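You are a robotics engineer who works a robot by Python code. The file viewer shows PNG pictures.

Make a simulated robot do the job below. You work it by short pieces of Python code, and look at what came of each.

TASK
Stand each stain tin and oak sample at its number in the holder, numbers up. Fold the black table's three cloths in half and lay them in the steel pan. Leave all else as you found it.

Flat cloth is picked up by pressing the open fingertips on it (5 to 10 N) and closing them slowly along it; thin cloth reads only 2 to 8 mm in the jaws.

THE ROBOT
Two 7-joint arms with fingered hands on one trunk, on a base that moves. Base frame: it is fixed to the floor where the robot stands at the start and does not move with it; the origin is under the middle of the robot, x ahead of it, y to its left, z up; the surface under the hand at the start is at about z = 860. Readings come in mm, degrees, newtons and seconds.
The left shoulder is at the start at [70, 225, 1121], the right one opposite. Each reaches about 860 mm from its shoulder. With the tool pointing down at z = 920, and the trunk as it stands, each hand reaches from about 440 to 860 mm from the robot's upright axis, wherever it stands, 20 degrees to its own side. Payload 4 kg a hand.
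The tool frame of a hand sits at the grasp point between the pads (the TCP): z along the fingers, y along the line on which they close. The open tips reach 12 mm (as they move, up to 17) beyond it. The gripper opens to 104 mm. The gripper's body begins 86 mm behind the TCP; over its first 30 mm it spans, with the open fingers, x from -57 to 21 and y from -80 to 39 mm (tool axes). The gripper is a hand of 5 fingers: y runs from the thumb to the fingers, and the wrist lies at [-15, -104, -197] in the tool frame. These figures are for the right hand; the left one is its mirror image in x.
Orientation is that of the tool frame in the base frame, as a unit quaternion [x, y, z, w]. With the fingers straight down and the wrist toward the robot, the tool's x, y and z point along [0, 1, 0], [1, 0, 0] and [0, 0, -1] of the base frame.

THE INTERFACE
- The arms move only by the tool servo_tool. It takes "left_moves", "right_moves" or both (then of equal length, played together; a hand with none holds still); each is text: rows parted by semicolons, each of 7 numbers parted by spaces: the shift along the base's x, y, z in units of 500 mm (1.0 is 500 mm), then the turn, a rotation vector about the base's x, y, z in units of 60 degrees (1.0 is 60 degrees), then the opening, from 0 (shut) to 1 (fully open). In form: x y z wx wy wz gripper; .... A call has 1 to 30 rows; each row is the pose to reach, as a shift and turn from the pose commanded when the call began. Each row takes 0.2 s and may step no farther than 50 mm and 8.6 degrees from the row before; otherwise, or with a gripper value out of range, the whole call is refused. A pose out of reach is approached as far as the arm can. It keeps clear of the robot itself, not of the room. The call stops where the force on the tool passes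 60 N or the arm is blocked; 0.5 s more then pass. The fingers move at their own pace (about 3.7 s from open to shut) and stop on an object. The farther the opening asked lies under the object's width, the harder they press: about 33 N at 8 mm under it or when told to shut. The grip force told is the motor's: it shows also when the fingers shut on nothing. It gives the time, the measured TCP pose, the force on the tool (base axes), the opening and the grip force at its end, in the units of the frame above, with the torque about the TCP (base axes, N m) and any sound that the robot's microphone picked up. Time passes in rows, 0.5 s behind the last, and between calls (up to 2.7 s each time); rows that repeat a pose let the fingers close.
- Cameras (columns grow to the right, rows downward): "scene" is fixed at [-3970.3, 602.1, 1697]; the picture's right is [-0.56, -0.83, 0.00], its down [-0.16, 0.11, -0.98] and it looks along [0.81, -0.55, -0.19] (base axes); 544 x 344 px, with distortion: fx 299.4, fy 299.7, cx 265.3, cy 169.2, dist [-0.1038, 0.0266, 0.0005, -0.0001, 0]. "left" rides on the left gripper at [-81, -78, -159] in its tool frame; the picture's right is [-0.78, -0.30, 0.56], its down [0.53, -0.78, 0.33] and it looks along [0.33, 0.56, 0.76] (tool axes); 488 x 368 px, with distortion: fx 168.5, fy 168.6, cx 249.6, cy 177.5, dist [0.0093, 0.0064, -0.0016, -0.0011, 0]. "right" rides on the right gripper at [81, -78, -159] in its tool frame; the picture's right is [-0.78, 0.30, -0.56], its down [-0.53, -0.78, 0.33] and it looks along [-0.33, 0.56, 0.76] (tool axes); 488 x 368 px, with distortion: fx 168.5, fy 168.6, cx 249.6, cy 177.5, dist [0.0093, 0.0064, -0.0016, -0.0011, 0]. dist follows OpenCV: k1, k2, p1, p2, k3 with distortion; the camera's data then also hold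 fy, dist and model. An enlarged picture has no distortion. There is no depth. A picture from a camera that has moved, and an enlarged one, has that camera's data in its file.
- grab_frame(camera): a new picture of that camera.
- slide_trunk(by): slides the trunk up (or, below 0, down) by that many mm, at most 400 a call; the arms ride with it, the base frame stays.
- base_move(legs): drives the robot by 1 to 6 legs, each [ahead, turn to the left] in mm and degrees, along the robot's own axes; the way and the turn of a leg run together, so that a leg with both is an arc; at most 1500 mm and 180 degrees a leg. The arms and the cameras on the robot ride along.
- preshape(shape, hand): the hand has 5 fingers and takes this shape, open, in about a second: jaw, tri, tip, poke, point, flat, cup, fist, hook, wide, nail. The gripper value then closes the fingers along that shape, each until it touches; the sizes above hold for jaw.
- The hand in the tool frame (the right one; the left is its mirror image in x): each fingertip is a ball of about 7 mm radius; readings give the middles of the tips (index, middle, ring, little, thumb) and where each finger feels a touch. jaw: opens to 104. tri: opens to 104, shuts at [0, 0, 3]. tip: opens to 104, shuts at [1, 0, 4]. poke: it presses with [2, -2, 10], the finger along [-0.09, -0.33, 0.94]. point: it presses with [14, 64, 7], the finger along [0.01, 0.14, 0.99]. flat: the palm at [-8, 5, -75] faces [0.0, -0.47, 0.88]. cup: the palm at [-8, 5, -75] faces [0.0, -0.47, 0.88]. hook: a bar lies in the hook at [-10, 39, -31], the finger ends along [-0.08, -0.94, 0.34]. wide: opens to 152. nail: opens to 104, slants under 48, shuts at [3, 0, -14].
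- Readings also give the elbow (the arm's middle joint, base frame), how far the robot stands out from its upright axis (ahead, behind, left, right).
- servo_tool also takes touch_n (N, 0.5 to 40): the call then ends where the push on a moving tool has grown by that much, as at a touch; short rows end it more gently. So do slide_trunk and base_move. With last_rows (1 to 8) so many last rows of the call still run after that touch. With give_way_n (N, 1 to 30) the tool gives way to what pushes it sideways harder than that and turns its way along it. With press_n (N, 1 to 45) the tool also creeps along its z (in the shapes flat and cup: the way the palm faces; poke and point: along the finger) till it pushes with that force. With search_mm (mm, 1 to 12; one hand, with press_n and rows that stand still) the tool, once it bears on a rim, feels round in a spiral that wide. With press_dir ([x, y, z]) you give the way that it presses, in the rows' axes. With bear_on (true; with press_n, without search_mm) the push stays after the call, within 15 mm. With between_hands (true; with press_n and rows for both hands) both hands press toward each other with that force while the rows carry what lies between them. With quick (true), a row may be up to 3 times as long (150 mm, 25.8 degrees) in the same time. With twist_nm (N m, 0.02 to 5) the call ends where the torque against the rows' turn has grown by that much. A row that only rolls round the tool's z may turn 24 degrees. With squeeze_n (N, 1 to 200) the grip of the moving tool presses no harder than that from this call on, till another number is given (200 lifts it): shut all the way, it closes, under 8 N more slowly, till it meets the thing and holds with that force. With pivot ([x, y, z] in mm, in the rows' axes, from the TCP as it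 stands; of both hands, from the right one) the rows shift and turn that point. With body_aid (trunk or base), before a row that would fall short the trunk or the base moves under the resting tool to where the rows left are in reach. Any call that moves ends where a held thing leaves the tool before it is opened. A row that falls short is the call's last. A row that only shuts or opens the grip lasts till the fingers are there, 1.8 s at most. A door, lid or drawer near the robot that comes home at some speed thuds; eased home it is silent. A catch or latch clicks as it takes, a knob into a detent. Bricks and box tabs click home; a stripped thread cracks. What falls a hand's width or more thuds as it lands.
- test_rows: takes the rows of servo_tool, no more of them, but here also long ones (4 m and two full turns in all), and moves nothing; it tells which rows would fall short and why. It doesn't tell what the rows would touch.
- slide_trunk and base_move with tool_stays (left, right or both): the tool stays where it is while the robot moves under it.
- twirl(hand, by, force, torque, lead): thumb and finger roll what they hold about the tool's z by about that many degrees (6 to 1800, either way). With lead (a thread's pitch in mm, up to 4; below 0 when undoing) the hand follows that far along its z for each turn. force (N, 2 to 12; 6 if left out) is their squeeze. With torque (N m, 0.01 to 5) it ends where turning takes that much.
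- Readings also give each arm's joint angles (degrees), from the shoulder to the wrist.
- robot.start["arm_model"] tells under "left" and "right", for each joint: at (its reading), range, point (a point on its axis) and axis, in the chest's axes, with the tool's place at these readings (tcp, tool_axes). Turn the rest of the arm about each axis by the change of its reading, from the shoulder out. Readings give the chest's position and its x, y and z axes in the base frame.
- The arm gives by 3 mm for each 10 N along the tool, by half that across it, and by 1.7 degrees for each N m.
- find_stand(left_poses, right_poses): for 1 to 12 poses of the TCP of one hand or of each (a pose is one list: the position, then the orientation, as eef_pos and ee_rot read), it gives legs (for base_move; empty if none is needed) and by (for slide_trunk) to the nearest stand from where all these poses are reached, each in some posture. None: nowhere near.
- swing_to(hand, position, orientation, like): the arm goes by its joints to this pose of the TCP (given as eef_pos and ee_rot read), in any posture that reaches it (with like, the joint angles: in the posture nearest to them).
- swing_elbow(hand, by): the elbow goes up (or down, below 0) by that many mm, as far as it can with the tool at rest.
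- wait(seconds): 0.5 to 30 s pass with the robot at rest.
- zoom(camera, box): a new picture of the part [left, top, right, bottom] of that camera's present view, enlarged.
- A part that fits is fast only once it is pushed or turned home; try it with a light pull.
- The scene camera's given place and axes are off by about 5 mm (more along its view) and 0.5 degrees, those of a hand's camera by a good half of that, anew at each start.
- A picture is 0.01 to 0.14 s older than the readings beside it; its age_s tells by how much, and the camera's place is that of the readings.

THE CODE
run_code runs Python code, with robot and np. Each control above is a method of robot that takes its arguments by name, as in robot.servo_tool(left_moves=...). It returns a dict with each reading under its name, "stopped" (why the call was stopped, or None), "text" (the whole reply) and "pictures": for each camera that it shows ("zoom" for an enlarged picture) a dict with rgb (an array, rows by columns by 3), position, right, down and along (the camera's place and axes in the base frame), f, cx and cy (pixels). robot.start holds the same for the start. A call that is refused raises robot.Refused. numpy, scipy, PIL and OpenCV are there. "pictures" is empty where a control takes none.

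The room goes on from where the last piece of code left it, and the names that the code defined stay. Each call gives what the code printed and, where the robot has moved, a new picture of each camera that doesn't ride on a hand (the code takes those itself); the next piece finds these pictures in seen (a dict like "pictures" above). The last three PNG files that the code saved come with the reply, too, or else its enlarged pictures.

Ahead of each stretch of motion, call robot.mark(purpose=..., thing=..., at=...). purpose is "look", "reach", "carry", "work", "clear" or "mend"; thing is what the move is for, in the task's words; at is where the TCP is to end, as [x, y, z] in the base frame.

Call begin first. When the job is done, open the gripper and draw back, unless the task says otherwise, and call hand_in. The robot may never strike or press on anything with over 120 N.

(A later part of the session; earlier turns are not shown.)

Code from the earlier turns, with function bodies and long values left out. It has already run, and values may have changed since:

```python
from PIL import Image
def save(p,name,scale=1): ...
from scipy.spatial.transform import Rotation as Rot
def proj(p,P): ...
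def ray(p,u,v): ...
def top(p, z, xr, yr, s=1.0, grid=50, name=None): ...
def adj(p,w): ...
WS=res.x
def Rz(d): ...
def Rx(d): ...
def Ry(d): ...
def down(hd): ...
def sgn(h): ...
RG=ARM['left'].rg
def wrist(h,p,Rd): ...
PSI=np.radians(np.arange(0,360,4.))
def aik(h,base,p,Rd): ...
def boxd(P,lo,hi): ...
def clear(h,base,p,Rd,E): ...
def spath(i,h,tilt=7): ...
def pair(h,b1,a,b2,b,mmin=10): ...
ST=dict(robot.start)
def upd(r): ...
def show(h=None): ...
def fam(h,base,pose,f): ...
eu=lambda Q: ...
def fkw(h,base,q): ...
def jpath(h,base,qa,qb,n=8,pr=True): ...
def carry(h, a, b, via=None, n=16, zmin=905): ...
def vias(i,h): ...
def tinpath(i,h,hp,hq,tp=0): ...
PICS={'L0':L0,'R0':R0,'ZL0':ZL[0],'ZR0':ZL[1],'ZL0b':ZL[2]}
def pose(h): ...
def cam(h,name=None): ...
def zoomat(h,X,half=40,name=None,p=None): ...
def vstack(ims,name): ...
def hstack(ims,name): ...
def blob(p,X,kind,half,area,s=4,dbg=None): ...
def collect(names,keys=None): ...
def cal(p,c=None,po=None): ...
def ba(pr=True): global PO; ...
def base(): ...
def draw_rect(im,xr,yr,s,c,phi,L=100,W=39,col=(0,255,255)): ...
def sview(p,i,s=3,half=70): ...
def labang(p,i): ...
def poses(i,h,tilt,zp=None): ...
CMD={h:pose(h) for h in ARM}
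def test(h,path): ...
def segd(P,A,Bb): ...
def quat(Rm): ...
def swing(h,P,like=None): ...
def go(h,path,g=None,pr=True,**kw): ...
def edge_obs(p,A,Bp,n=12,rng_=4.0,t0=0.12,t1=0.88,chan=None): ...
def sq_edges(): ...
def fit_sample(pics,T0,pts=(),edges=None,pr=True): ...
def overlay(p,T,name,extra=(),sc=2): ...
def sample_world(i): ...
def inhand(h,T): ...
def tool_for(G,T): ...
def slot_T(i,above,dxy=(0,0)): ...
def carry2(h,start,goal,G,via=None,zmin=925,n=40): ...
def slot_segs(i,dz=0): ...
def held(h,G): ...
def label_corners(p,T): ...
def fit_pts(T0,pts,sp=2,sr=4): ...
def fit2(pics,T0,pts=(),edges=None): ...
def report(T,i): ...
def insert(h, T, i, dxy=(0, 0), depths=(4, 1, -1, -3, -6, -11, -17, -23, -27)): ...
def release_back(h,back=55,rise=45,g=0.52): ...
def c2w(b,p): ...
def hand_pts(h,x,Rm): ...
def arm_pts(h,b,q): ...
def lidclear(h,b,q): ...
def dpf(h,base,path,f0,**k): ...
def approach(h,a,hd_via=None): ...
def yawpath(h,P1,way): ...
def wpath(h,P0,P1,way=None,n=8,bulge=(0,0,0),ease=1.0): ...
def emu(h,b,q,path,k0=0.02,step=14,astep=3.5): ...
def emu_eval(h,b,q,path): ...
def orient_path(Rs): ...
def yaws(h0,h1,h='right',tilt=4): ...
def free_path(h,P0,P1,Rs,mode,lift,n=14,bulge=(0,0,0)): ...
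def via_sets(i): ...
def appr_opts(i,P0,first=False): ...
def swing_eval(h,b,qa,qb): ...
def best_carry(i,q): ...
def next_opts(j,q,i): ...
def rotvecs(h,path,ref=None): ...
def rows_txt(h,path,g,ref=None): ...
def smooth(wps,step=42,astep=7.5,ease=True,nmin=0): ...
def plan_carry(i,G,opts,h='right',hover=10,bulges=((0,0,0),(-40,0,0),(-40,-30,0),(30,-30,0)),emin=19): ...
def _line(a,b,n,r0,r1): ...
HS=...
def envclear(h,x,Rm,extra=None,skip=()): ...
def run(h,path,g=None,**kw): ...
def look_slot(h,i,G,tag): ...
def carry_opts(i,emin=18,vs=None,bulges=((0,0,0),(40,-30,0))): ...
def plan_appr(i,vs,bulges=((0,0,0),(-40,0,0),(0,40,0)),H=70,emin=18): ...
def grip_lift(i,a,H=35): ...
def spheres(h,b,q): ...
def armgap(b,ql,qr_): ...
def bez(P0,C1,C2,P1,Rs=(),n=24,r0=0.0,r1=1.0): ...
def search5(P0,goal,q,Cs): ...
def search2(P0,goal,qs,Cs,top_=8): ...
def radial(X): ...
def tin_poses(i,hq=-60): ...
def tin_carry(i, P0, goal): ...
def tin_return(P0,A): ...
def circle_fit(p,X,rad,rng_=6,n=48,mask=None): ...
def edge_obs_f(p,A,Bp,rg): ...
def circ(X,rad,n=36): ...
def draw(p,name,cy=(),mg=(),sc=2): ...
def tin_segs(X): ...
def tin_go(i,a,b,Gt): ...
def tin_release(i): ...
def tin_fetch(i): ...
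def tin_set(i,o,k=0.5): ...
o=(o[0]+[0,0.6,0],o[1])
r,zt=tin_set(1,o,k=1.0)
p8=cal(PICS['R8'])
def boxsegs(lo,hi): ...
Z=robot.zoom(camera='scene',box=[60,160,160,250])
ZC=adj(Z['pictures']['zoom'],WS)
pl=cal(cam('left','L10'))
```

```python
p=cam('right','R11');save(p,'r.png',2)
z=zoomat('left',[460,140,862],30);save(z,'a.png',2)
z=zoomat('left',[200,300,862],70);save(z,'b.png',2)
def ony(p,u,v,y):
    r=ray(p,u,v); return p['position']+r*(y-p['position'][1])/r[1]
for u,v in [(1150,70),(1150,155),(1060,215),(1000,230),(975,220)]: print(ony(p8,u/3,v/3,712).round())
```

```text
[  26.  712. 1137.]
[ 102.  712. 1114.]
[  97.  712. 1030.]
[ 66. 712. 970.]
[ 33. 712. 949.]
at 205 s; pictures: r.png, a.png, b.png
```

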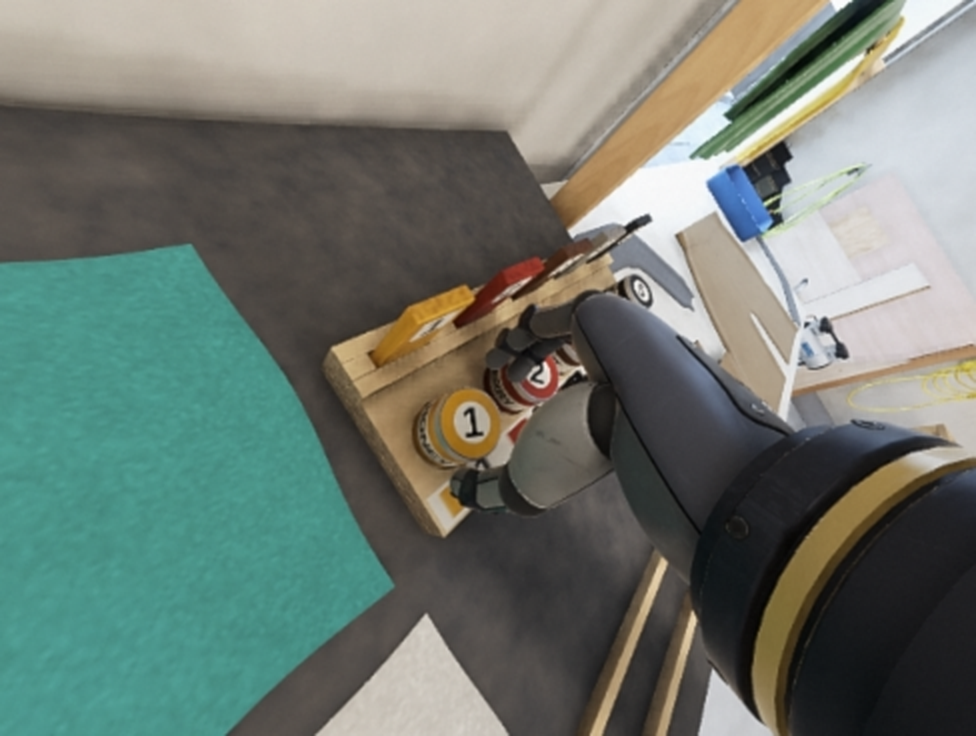

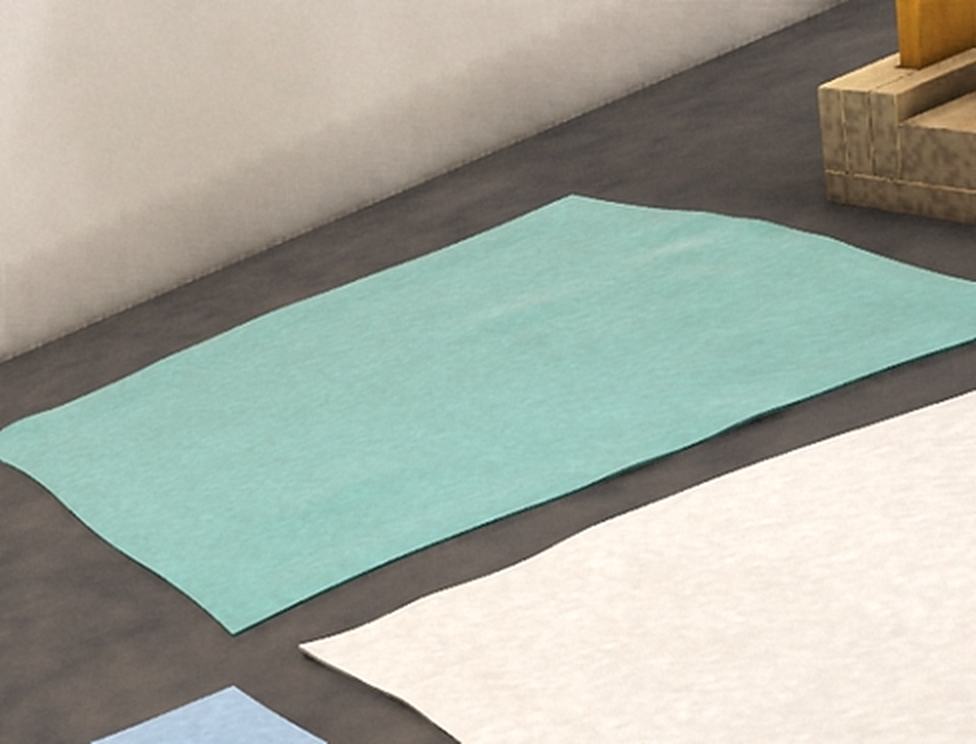

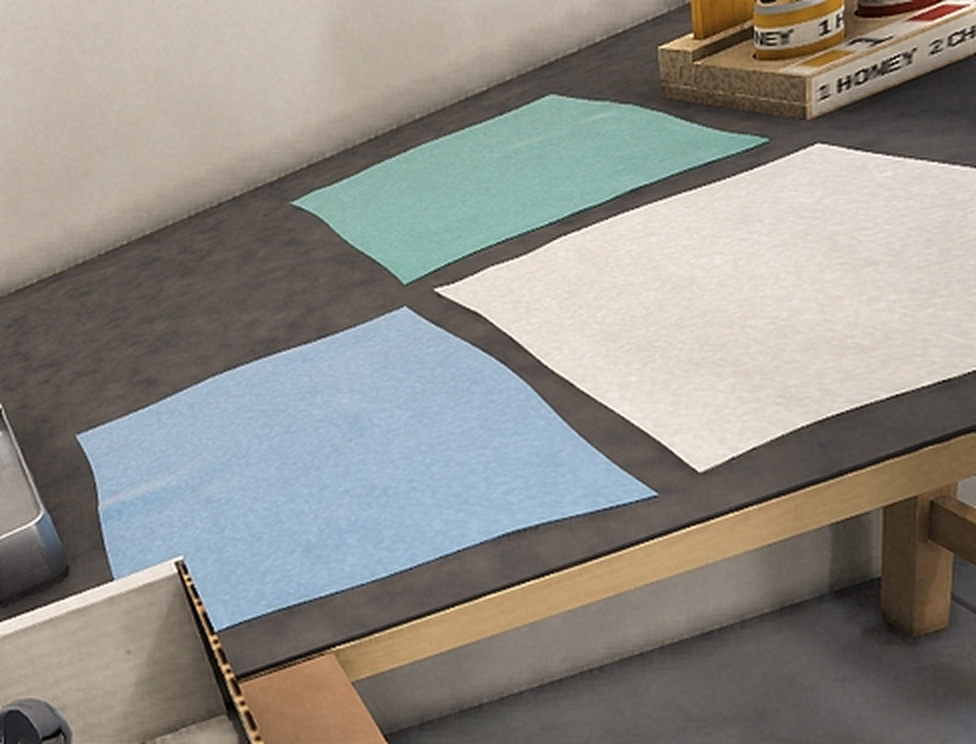

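```python
pl=cam('left','l0.png'); pr_=cam('right','r0.png')
show('left'); show('right'); print(base())
```

```text
left pos [-117.7, 555.7, 1077.7] F [-2.2, 2.0, -0.6] gap 53.7 gf 0.1 q [-8.0, 24.5, 1.3, 128.4, -95.4, 72.5, 144.1] elb [-493.0, 398.0, 1051.0]
t 205.2 base [-191.1, 191.2, 63.7] chest [-190.9, 192.6, 1351.1] stopped None
right pos [411.0, -40.3, 950.3] F [1.3, -0.3, -2.0] gap 62.1 gf 0.0 q [-32.4, 13.3, 63.6, 113.9, 0.5, -94.8, 70.0] elb [53.0, -33.0, 1079.0]
t 205.2 base [-191.1, 191.2, 63.7] chest [-190.9, 192.6, 1351.1] stopped None
(-190.9, 192.6, np.float64(63.404201124332765), 1351.1)
at 205 s; pictures: none, as the robot has not moved
```

```python
print(HS); print(RG)
save(pl,'l0.png',2); 
ps=robot.grab_frame(camera='scene')['pictures']['scene']; save(ps,'s0.png',2)
top(cal(pl),861.5,(0,700),(-50,950),s=1.2,name='t0.png')
```

```text
[[   0.   -30.     3.     9. ]
 [   1.   -37.3   -9.7   10.3]
 [   2.   -44.7  -22.3   11.7]
 [   3.   -52.   -35.    13. ]
 [   3.   -52.   -35.    17. ]
 [   2.   -50.7  -56.7   18.7]
 [   1.   -49.3  -78.3   20.3]
 [   0.   -48.  -100.    22. ]
 [   9.    30.     3.     8. ]
 [   9.    37.3   -9.7    9. ]
 [   9.    44.7  -22.3   10. ]
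 [   9.    52.   -35.    11. ]
 [  -9.    30.     3.     8. ]
 [  -9.    37.3   -9.7    9. ]
 [  -9.    44.7  -22.3   10. ]
 [  -9.    52.   -35.    11. ]
 [   9.    52.   -35.    11. ]
 [   9.5   38.5  -55.    12. ]
 [  10.    25.   -75.    13. ]
 [  -9.    52.   -35.    11. ]
 [ -10.5   38.5  -55.    12. ]
 [ -12.    25.   -75.    13. ]
 [ -28.    -5.   -55.    11. ]
 [ -29.    15.   -50.    11.5]
 [ -30.    35.   -45.    12. ]
 [ -44.    -5.   -58.    11. ]
 [ -45.    12.5  -55.    11.5]
 [ -46.    30.   -52.    12. ]
 [ -42.    20.   -75.    16. ]
 [ -40.7   -1.7  -91.7   17.3]
 [ -39.3  -23.3 -108.3   18.7]
 [ -38.   -45.  -125.    20. ]
 [ -15.    20.   -78.    16. ]
 [ -15.    -1.7  -93.7   18.7]
 [ -15.   -23.3 -109.3   21.3]
 [ -15.   -45.  -125.    24. ]
 [   8.    20.   -78.    16. ]
 [   6.7   -1.7  -93.7   17.3]
 [   5.3  -23.3 -109.3   18.7]
 [   4.   -45.  -125.    20. ]
 [ -15.   -60.  -138.    40. ]
 [ -15.   -82.  -167.5   43. ]
 [ -15.  -104.  -197.    46. ]
 [  20.   -85.  -165.    14. ]
 [  42.7  -86.  -166.7   17.3]
 [  65.3  -87.  -168.3   20.7]
 [  88.   -88.  -170.    24. ]]
[[ -66.  170.]
 [ -23.  147.]
 [-147.  147.]
 [   2.  144.]
 [-164.  164.]
 [-115.  115.]
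 [-172.  172.]]
at 205 s; pictures: l0.png, s0.png, t0.png
```

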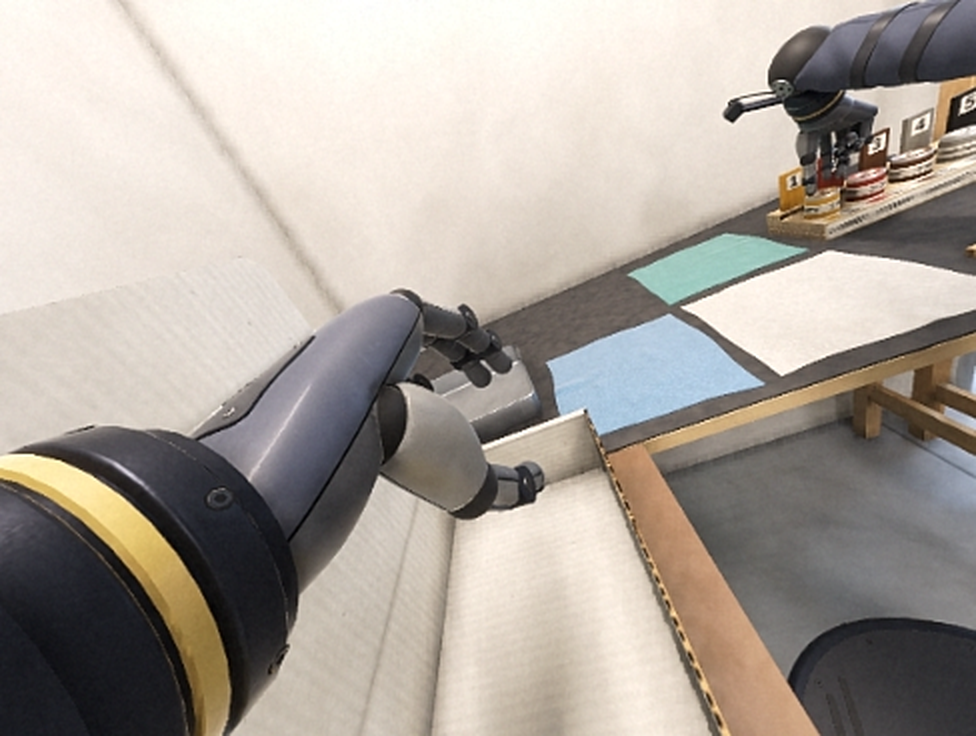

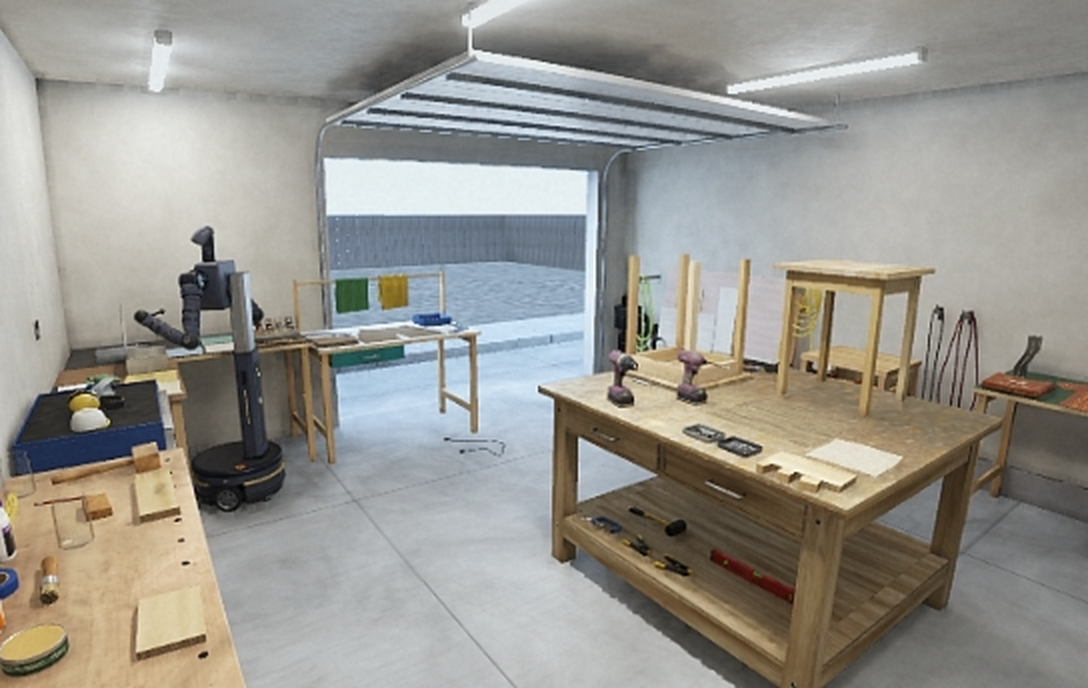

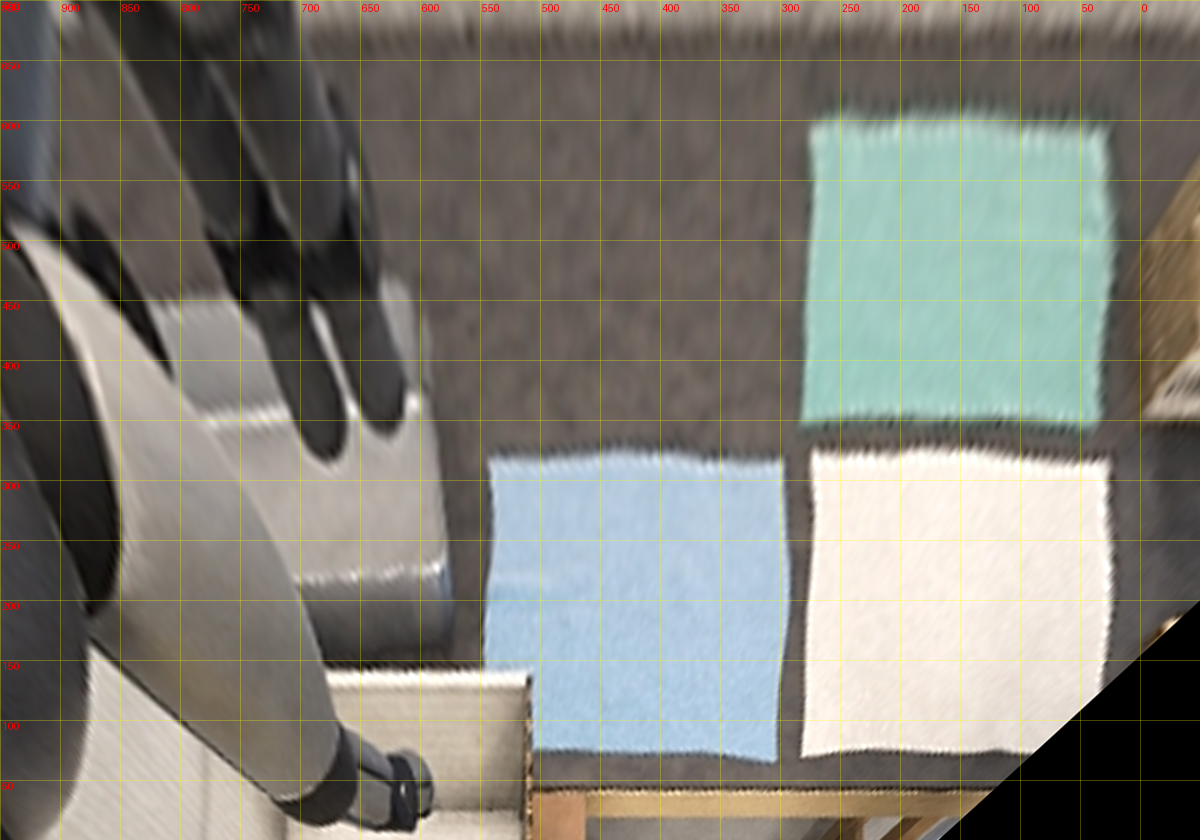

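```python
X=np.array([60,710,1100.])
for k,p in PICS.items():
    try:
        uv=proj(p,X); H,W=p['rgb'].shape[:2]
        d=(X-np.array(p['position']))@np.array(p['along'])
        if d>0 and 0<uv[0]<W and 0<uv[1]<H: print(k,p.get('h'),np.round(p['position']),np.round(uv),round(d),round(p['f']))
    except Exception as e: print(k,'err',e)
print(len(PICS))
save(pr_,'r0.png',2)
z=robot.zoom(camera='scene',box=[20,130,150,260])['pictures']['zoom']; save(z,'sz.png',2)
```

```text
L6 left [-169.  524. 1185.] [ 95. 249.] 218 168
R8 right [ 422.    0. 1135.] [375.  45.] 547 168
L10 left [-274.  514. 1185.] [180. 175.] 367 168
l0.png left [-274.  514. 1185.] [180. 175.] 367 168
51
at 205 s; pictures: r0.png, sz.png
```

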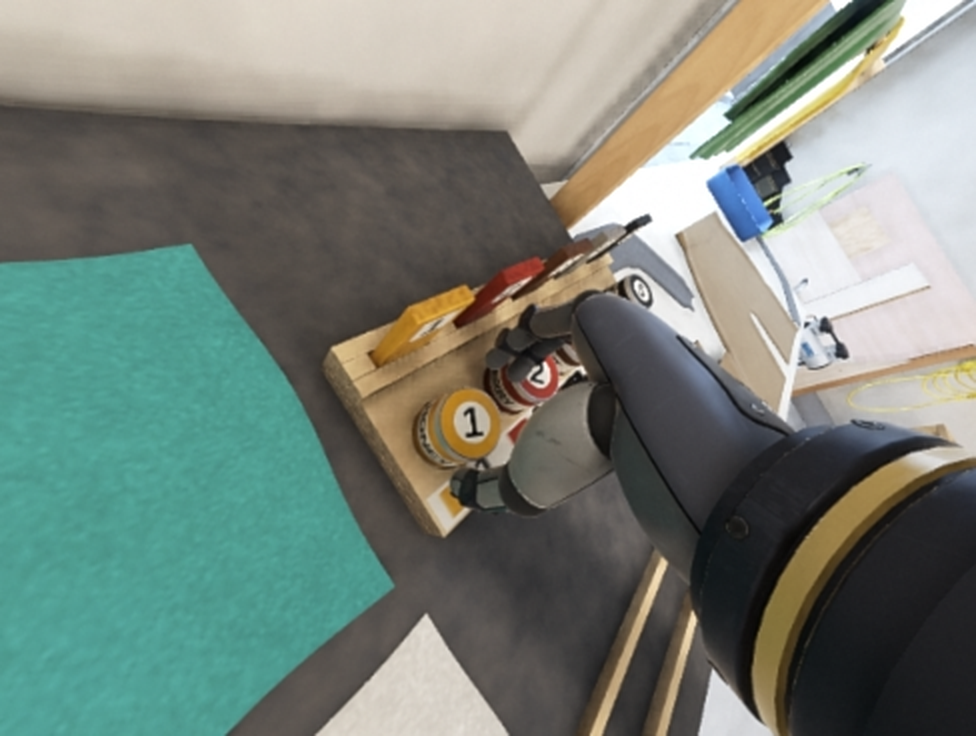

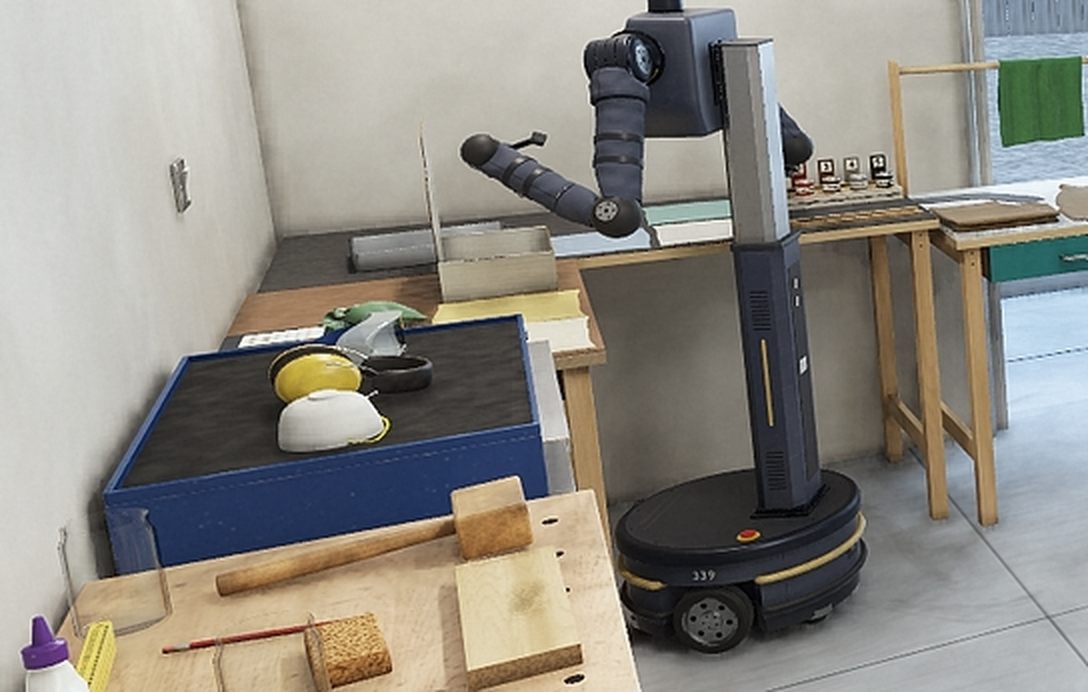

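```python
lid=[([-260,712,947],[-260,720,1250]),([30,712,947],[30,720,1160]),([102,712,950],[102,718,1140]),([30,712,950],[102,712,950]),([30,718,1160],[102,718,1140]),([-260,720,1250],[30,720,1250])]
lid=[(np.array(a,float),np.array(b,float)) for a,b in lid]
for k in ['L6','R8','L10']:
    draw(cal(PICS[k]),k+'_d.png',lid,boxsegs([-260,505,860],[30,715,947]))
```

```text
at 205 s; pictures: L6_d.png, R8_d.png, L10_d.png
```

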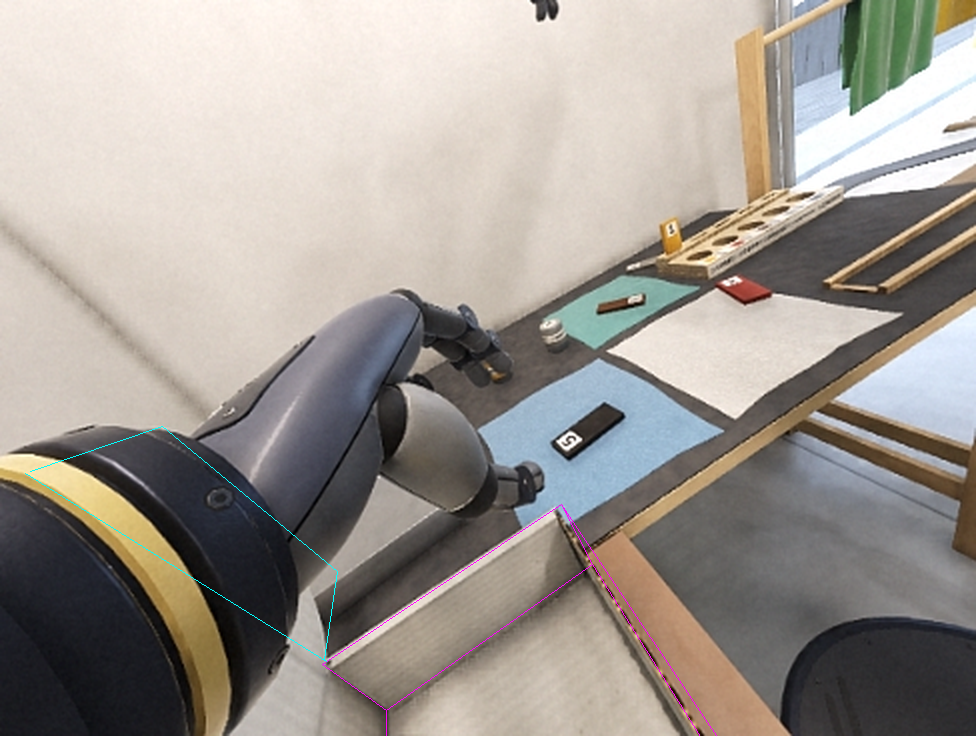

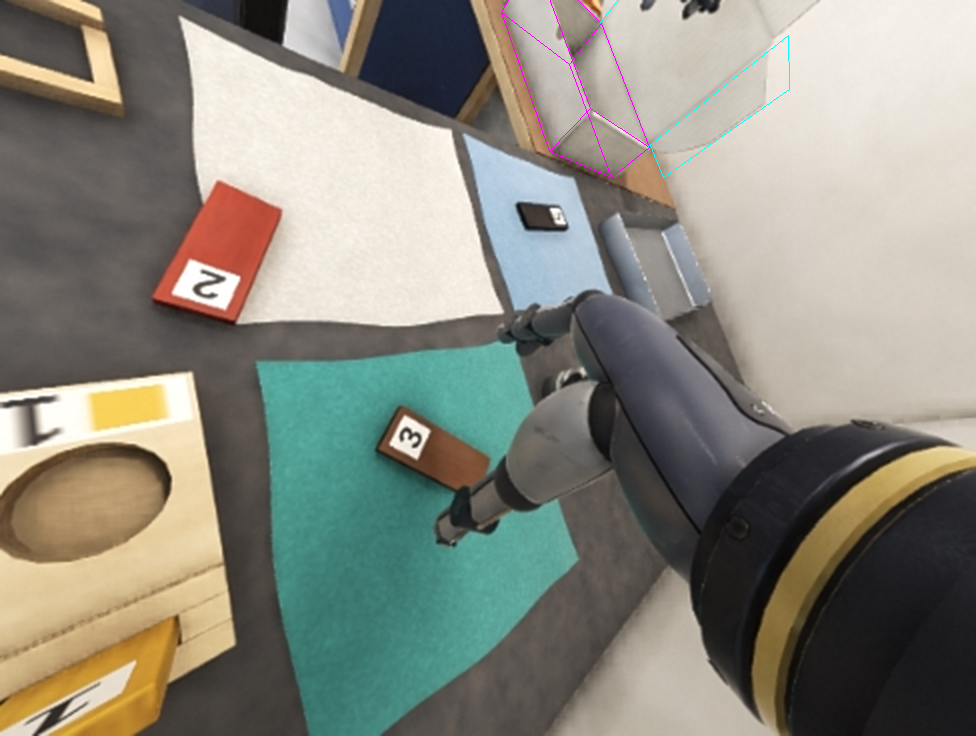

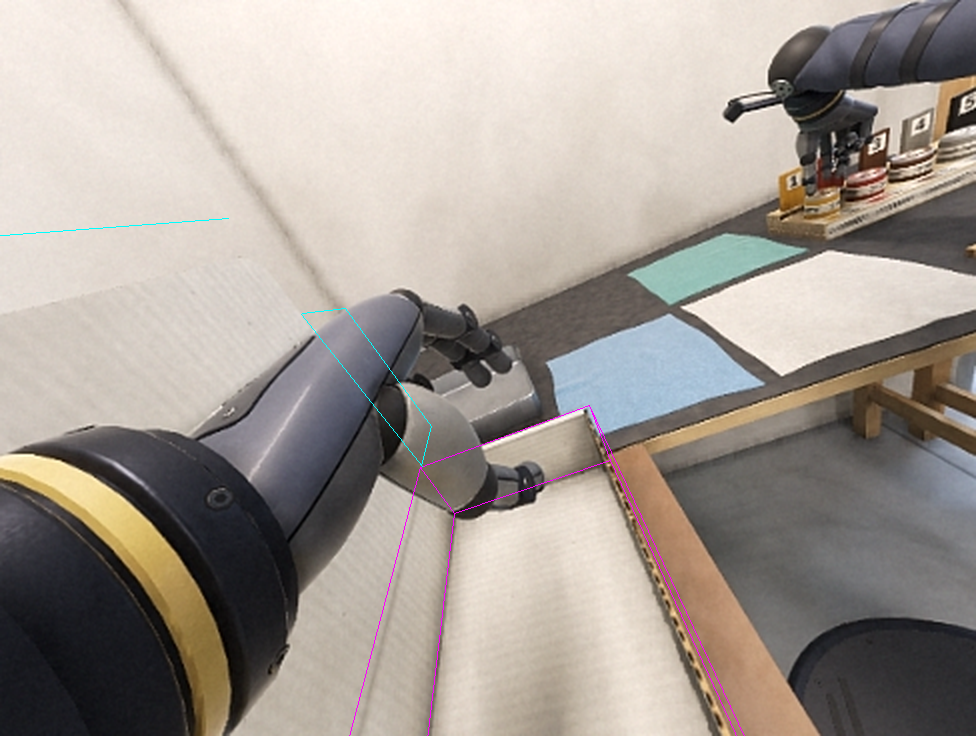

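```python
print([l for l in robot.wait.__doc__.split('\n')][:1] if robot.wait.__doc__ else '')
print({k:v for k,v in ST.items() if 'tip' in k or 'stand' in k})
PA=np.radians(95.5); PU=np.array([np.cos(PA),np.sin(PA),0]); PV=np.array([np.sin(PA),-np.cos(PA),0]); PC=np.array([262.5,733,0.])
def lidd(P):
    return np.minimum.reduce([boxd(P,[-260,702,0],[32,728,1240]),boxd(P,[-260,505,0],[30,715,947]),boxd(P,[20,704,960],[104,728,1145]),boxd(P,[20,704,1100],[60,728,1165])])
def pand(P):
    # distance to pan walls
    a=(P-PC)@PU;c=(P-PC)@PV;z=P[...,2]
    da=np.abs(a)-150;dc=np.abs(c)-90
    dh=np.where((da<0)&(dc<0),-np.maximum(da,dc),np.hypot(np.maximum(da,0),np.maximum(dc,0)))-5
    return np.hypot(np.maximum(dh,0),np.maximum(z-904,0))
def lidc(h,b,q):
    A,r=spheres(h,b,q);x,Rm,ps=fkw(h,b,q);t=np.linspace(0,1,16)[:,None]
    F=np.r_[ps[1]+(ps[3]-ps[1])*t,ps[3]+(ps[5]-ps[3])*t]
    return min((lidd(A)-r).min(),lidd(F).min()-50)
def hand_R(h,hd,tilt=0,roll=0):
    # tilt>0: fingers forward ; roll>0: wrist outward
    return down(hd)@Rx(-tilt)@Ry(roll*sgn(h))
for h in('left','right'): print(h,np.round(wrist(h,np.zeros(3),hand_R(h,0,0,0))),np.round(wrist(h,np.zeros(3),hand_R(h,0,0,10))),np.round(wrist(h,np.zeros(3),hand_R(h,0,-15,0))))
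def panpt(a,c,z): return PC+PU*a+PV*c+[0,0,z]
import itertools
res=[]
for bx,bh,bz,hd,tl in itertools.product([-110,-80,-50],[20,30,40,50],[1270,1350],[5,20,35],[0,-15]):
    b=(bx,190,bh,bz);row=[]
    for h,a in(('left',105),('right',-105)):
        p=panpt(a,40,900);Rm=hand_R(h,hd if h=='left' else hd+15,tl)
        Q,E,m=aik(h,b,p,Rm);k=(m>8)&(Q[:,5]<0) if len(Q) else []
        if not len(Q) or not k.any(): row+=[-99,0,0];continue
        Q,E,m=Q[k],E[k],m[k];c=clear(h,b,p,Rm,E);l=np.array([lidc(h,b,q) for q in Q[::2]])
        k=(c[::2]>15)
        if not k.any(): row+=[-98,0,0];continue
        row+=[l[k].max(),(l[k]>25).sum(),Q[0,3]]
    res.append([bx,bh,bz,hd,tl]+row)
res=np.array(res);k=(res[:,5]>25)&(res[:,8]>0)&(res[:,7]>30)&(res[:,10]>30)
print(len(PSI));print(np.round(res[k]).astype(int))
```

```text
{'left_fingertips': [[-7.6, 33.4, 3.7], [9.0, 34.6, 3.8], [25.8, -6.9, -55.9], [38.0, -7.9, -61.6], [-0.3, -34.9, 3.2]], 'right_fingertips': [[8.6, 37.3, 4.4], [-8.5, 37.5, 3.9], [-25.2, -7.3, -54.6], [-36.1, -7.9, -61.7], [0.9, -38.8, 2.9]], 'stands out': [420.0, 270.0, 430.0, 700.0]}
left [-104.   15.  197.] [-104.   49.  192.] [-50.  15. 218.]
right [-104.  -15.  197.] [-104.  -49.  192.] [-50. -15. 218.]
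90
[[-110   30 1270   35    0   28    3   70   94   12   60]
 [ -80   30 1270   20    0   29    7   72   75    6   60]
 [ -80   30 1270   35    0   38    3   76   94   11   64]
 [ -80   30 1350   35    0   35    5   66   94    7   51]
 [ -80   40 1270   20  -15   25    1   40  102   15   60]
 [ -80   40 1270   35  -15   33    4   45  100   16   61]
 [ -50   30 1270   35    0   47    4   82   94    9   67]
 [ -50   30 1350   35    0   44    6   72   94    6   55]
 [ -50   40 1270    5  -15   40    7   45  116   13   61]
 [ -50   40 1270   20  -15   46    5   51  102   14   63]
 [ -50   40 1270   35  -15   53    3   54  100   15   65]
 [ -50   40 1350   20  -15   41    6   36  102   13   52]
 [ -50   40 1350   35    0   29    1   61   94   15   68]
 [ -50   40 1350   35  -15   49    9   41  100   14   54]]
at 205 s; pictures: none, as the robot has not moved
```

```python
def lean(R,tx,ty):
    # lean the hand so that the wrist goes toward +x by tx and toward +y by ty (degrees)
    return Rot.from_rotvec(np.radians([-ty,tx,0])).as_matrix()@R
def best(h,b,p,Rm,br=None,cmin=15):
    Q,E,m=aik(h,b,p,Rm)
    if not len(Q): return None
    c=clear(h,b,p,Rm,E);k=(c>cmin)
    if br is not None: k&=(Q[:,5]*br>0)
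    if not k.any(): return None
    Q,m,c=Q[k],m[k],c[k];i=m.argmax();return Q[i],m[i],c[i],(m>10).sum()
for bx,bh,bz in itertools.product([-110,-70],[60,70,80,90],[1250,1330]):
    b=(bx,190,bh,bz);s=f'{b} '
    for h,a,Rm in(('left',-110,lean(down(20),-5,-5)),('right',95,lean(down(150),-15,-25))):
        p=panpt(a,42,900);r=best(h,b,p,Rm,-1)
        s+=f' | {h} '+('None' if r is None else f'{np.round(r[0]).astype(int)} m{r[1]:.0f} c{r[2]:.0f} n{r[3]} lid{lidc(h,b,r[0]):.0f}')
    print(s)
X=np.array([-20,500,500.])
for k,p in PICS.items():
    uv=proj(p,X); H,W=p['rgb'].shape[:2]
    d=(X-np.array(p['position']))@np.array(p['along'])
    if d>0 and 0<uv[0]<W and 0<uv[1]<H: print(k,p.get('h'),np.round(p['position']),np.round(uv),round(d),round(p['f']))
```

```text
(-110, 190, 60, 1250)  | left [ 69   2 -90  72  39 -49  43] m25 c23 n26 lid25 | right [  78    2 -107   23  142  -40 -103] m21 c102 n36 lid153
(-110, 190, 60, 1330)  | left [ 61  -1 -91  61  34 -40  42] m22 c50 n29 lid53 | right None
(-110, 190, 70, 1250)  | left [ 67 -12 -89  58  44 -45  32] m11 c67 n7 lid68 | right [ 75  26 -93  50 115 -34 -84] m48 c142 n40 lid153
(-110, 190, 70, 1330)  | left [ 59 -16 -91  45  41 -35  27] m7 c51 n0 lid77 | right [  67   18  -93   34  128  -32 -103] m32 c124 n51 lid153
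(-110, 190, 80, 1250)  | left None | right [ 68  45 -83  65 101 -33 -72] m63 c165 n47 lid153
(-110, 190, 80, 1330)  | left None | right [ 61  38 -83  53 111 -28 -88] m51 c156 n62 lid153
(-110, 190, 90, 1250)  | left None | right [ 57  61 -70  76  95 -33 -67] m68 c165 n63 lid153
(-110, 190, 90, 1330)  | left None | right [ 47  54 -65  65  99 -28 -80] m63 c165 n60 lid153
(-70, 190, 60, 1250)  | left [ 62   9 -81  82  34 -55  39] m32 c19 n11 lid21 | right [ 74   5 -90  35 112 -38 -87] m28 c105 n32 lid153
(-70, 190, 60, 1330)  | left [ 59   7 -90  72  29 -44  44] m30 c32 n26 lid35 | right None
(-70, 190, 70, 1250)  | left [ 66  -4 -89  71  40 -48  35] m19 c50 n24 lid52 | right [ 74  26 -92  56 103 -32 -71] m49 c140 n38 lid153
(-70, 190, 70, 1330)  | left [ 58  -7 -90  60  35 -40  33] m16 c68 n21 lid70 | right [ 68  19 -96  42 120 -27 -90] m40 c126 n38 lid153
(-70, 190, 80, 1250)  | left [ 67 -18 -91  57  48 -44  26] m5 c57 n0 lid75 | right [ 67  43 -81  70  89 -33 -61] m66 c165 n42 lid153
(-70, 190, 80, 1330)  | left [ 56 -22 -90  44  43 -35  18] m1 c38 n0 lid83 | right [ 62  38 -86  59 101 -25 -74] m57 c155 n43 lid153
(-70, 190, 90, 1250)  | left None | right [ 64  60 -82  80  88 -28 -55] m64 c165 n48 lid153
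(-70, 190, 90, 1330)  | left None | right [ 52  53 -75  70  91 -23 -66] m68 c165 n52 lid153
L3 left [ 657.  243. 1052.] [200. 305.] 709 168
R5 right [ 168.  296. 1493.] [ 18. 284.] 587 168
R6 right [ 168.  295. 1493.] [ 19. 284.] 589 168
R8 right [ 422.    0. 1135.] [221. 120.] 860 168
L10 left [-274.  514. 1185.] [346. 327.] 506 168
l0.png left [-274.  514. 1185.] [346. 327.] 506 168
at 205 s; pictures: none, as the robot has not moved
```

```python
leg=boxsegs([-45,480,0],[5,530,830])
circ=[(np.array([-70+270*np.cos(a),190+270*np.sin(a),250]),np.array([-70+270*np.cos(a+.2),190+270*np.sin(a+.2),250])) for a in np.arange(0,6.3,.2)]
for k in ['L3','R8','R5']:
    draw(cal(PICS[k]),k+'_d.png',circ,leg)
```

```text
at 205 s; pictures: L3_d.png, R8_d.png, R5_d.png
```

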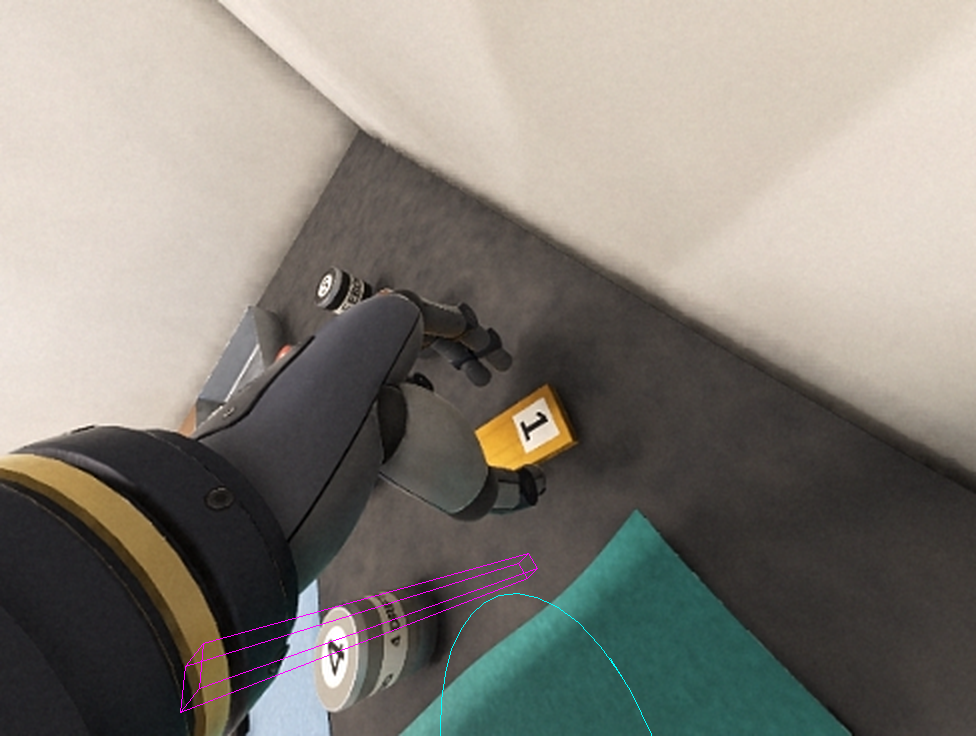

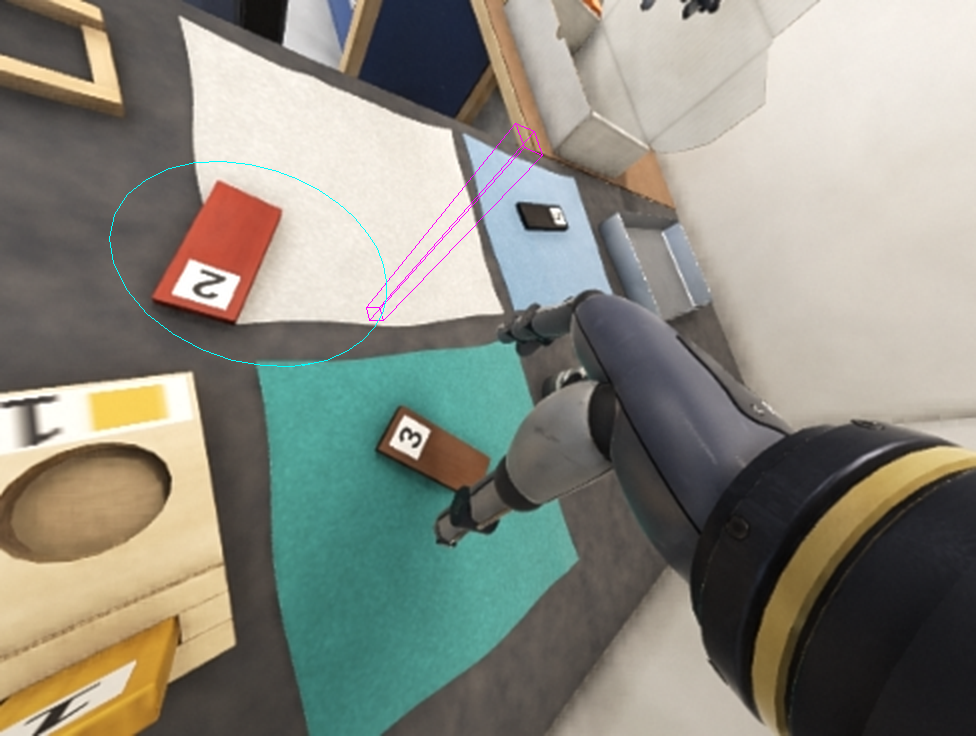

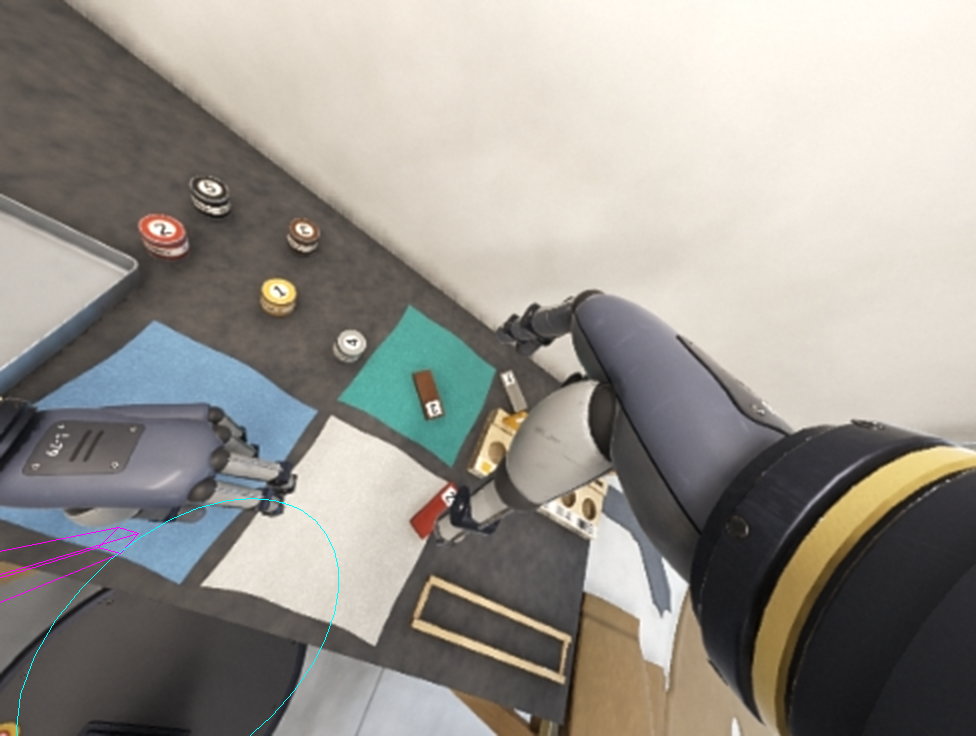

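```python
im=Image.fromarray(PICS['R8']['rgb']).crop((200,0,340,110)).resize((1120,880),Image.LANCZOS);im.save('a.png')
z=robot.zoom(camera='scene',box=[55,160,125,255])['pictures']['zoom']
za=adj(z,WS)
draw(za,'b.png',circ,leg+boxsegs([-820,458,830],[47,1050,860]))
draw(cal(pl),'c.png',circ,leg)
```

```text
at 205 s; pictures: a.png, b.png, c.png
```

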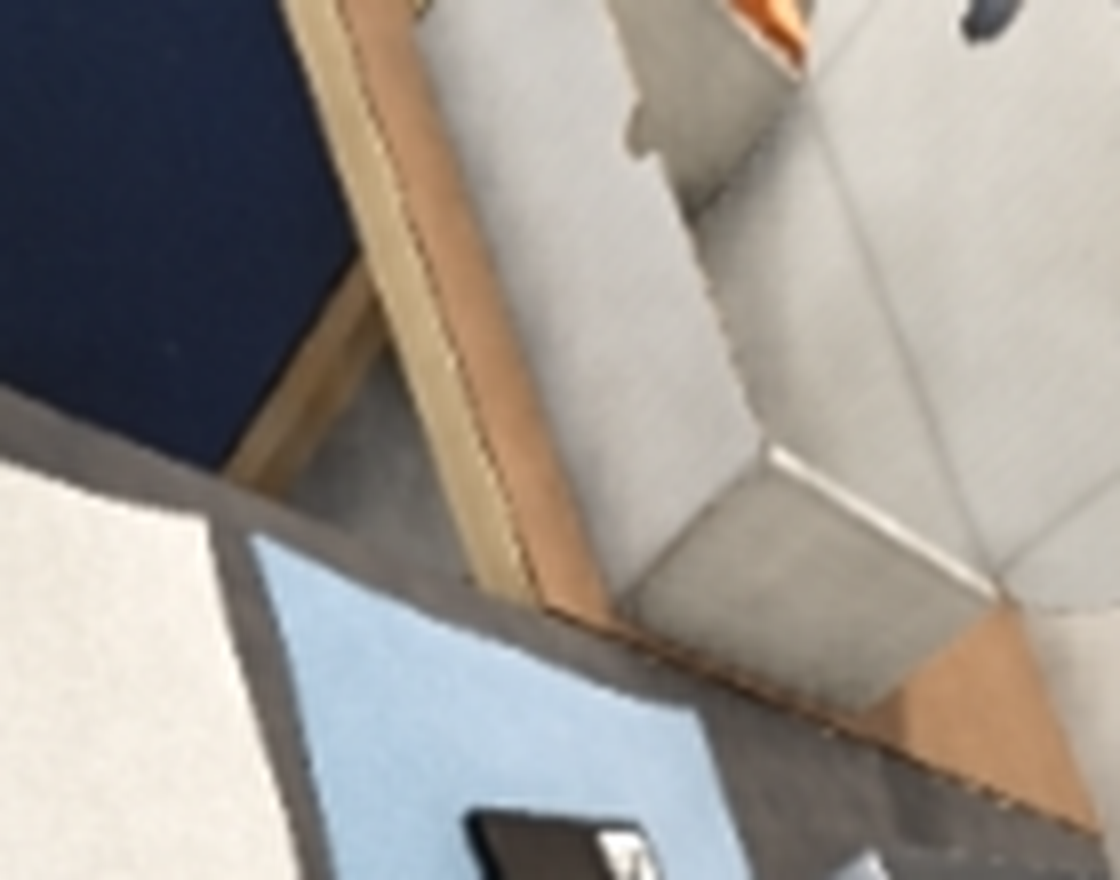

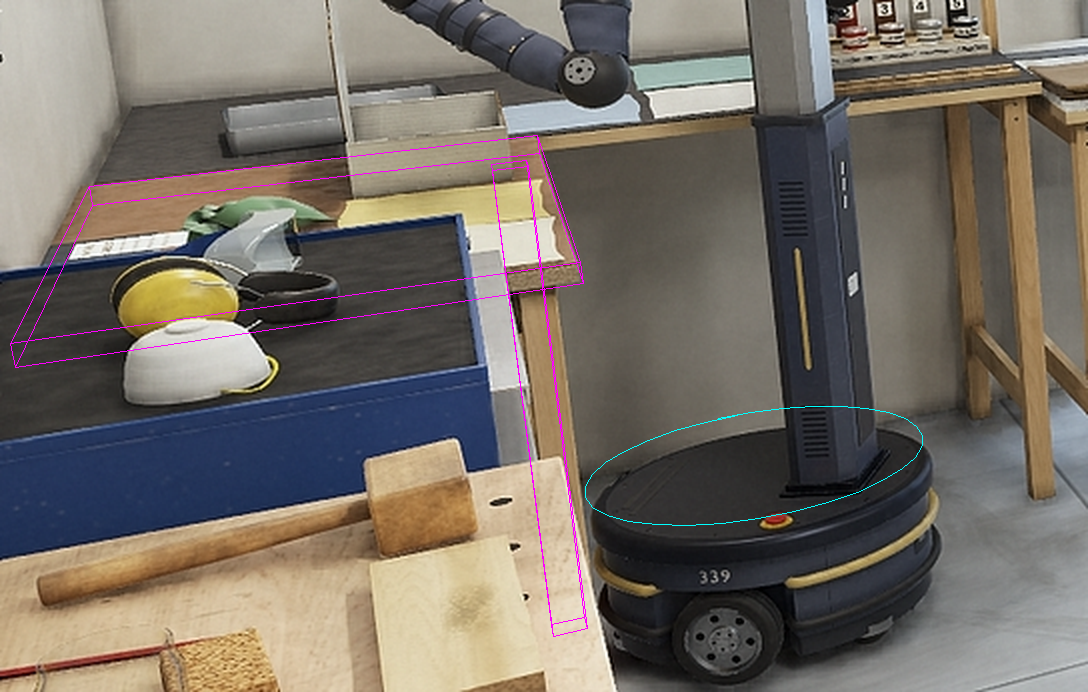

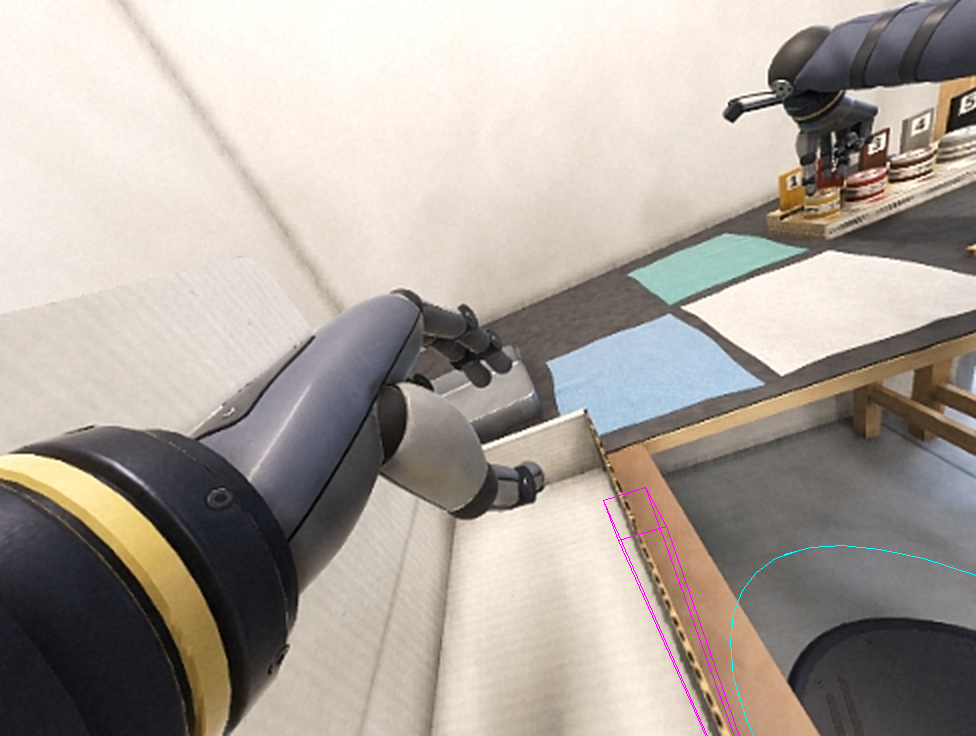

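```python
def tob(b,P):  # world pose -> robot frame
    B=Rz(b[2]);return (B.T@(P[0]-np.array([b[0],b[1],b[3]])),B.T@P[1])
def tow(b,P):
    B=Rz(b[2]);return (B@P[0]+np.array([b[0],b[1],b[3]]),B@P[1])
def emu_stay(h,b0,b1,q,n=12):
    P=fkw(h,b0,q)[:2];b0=np.array(b0,float);b1=np.array(b1,float)
    path=[tow(b1,tob(b0+(b1-b0)*f,P)) for f in np.linspace(0,1,n+1)[1:]]
    return emu(h,tuple(b1),q,path)
qq=lambda h:np.array(ST[h+'_joints']) if h+'_joints' in ST else None
print([k for k in ST])
```

```text
['stopped', 'text', 'time', 'left_eef_pos', 'left_ee_rot', 'left_wrist_force', 'left_moment', 'left_finger_gap', 'left_finger_force', 'left_shape', 'left_fingertips', 'left_joint angles', 'left_elbow', 'right_eef_pos', 'right_ee_rot', 'right_wrist_force', 'right_moment', 'right_finger_gap', 'right_finger_force', 'right_shape', 'right_fingertips', 'right_joint angles', 'right_elbow', 'trunk travel left (down, up)', 'robot x, y, heading', 'stands out', 'chest position', 'chest axes', 'pictures', 'arm_model', "left joints allow a turn about the tool's z of", 'left_touch', 'left_mean force', 'right_mean force', 'left hand out of reach, approached as far as the arm can', 'cut short', "right joints allow a turn about the tool's z of", 'right_touch']
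at 205 s; pictures: none, as the robot has not moved
```

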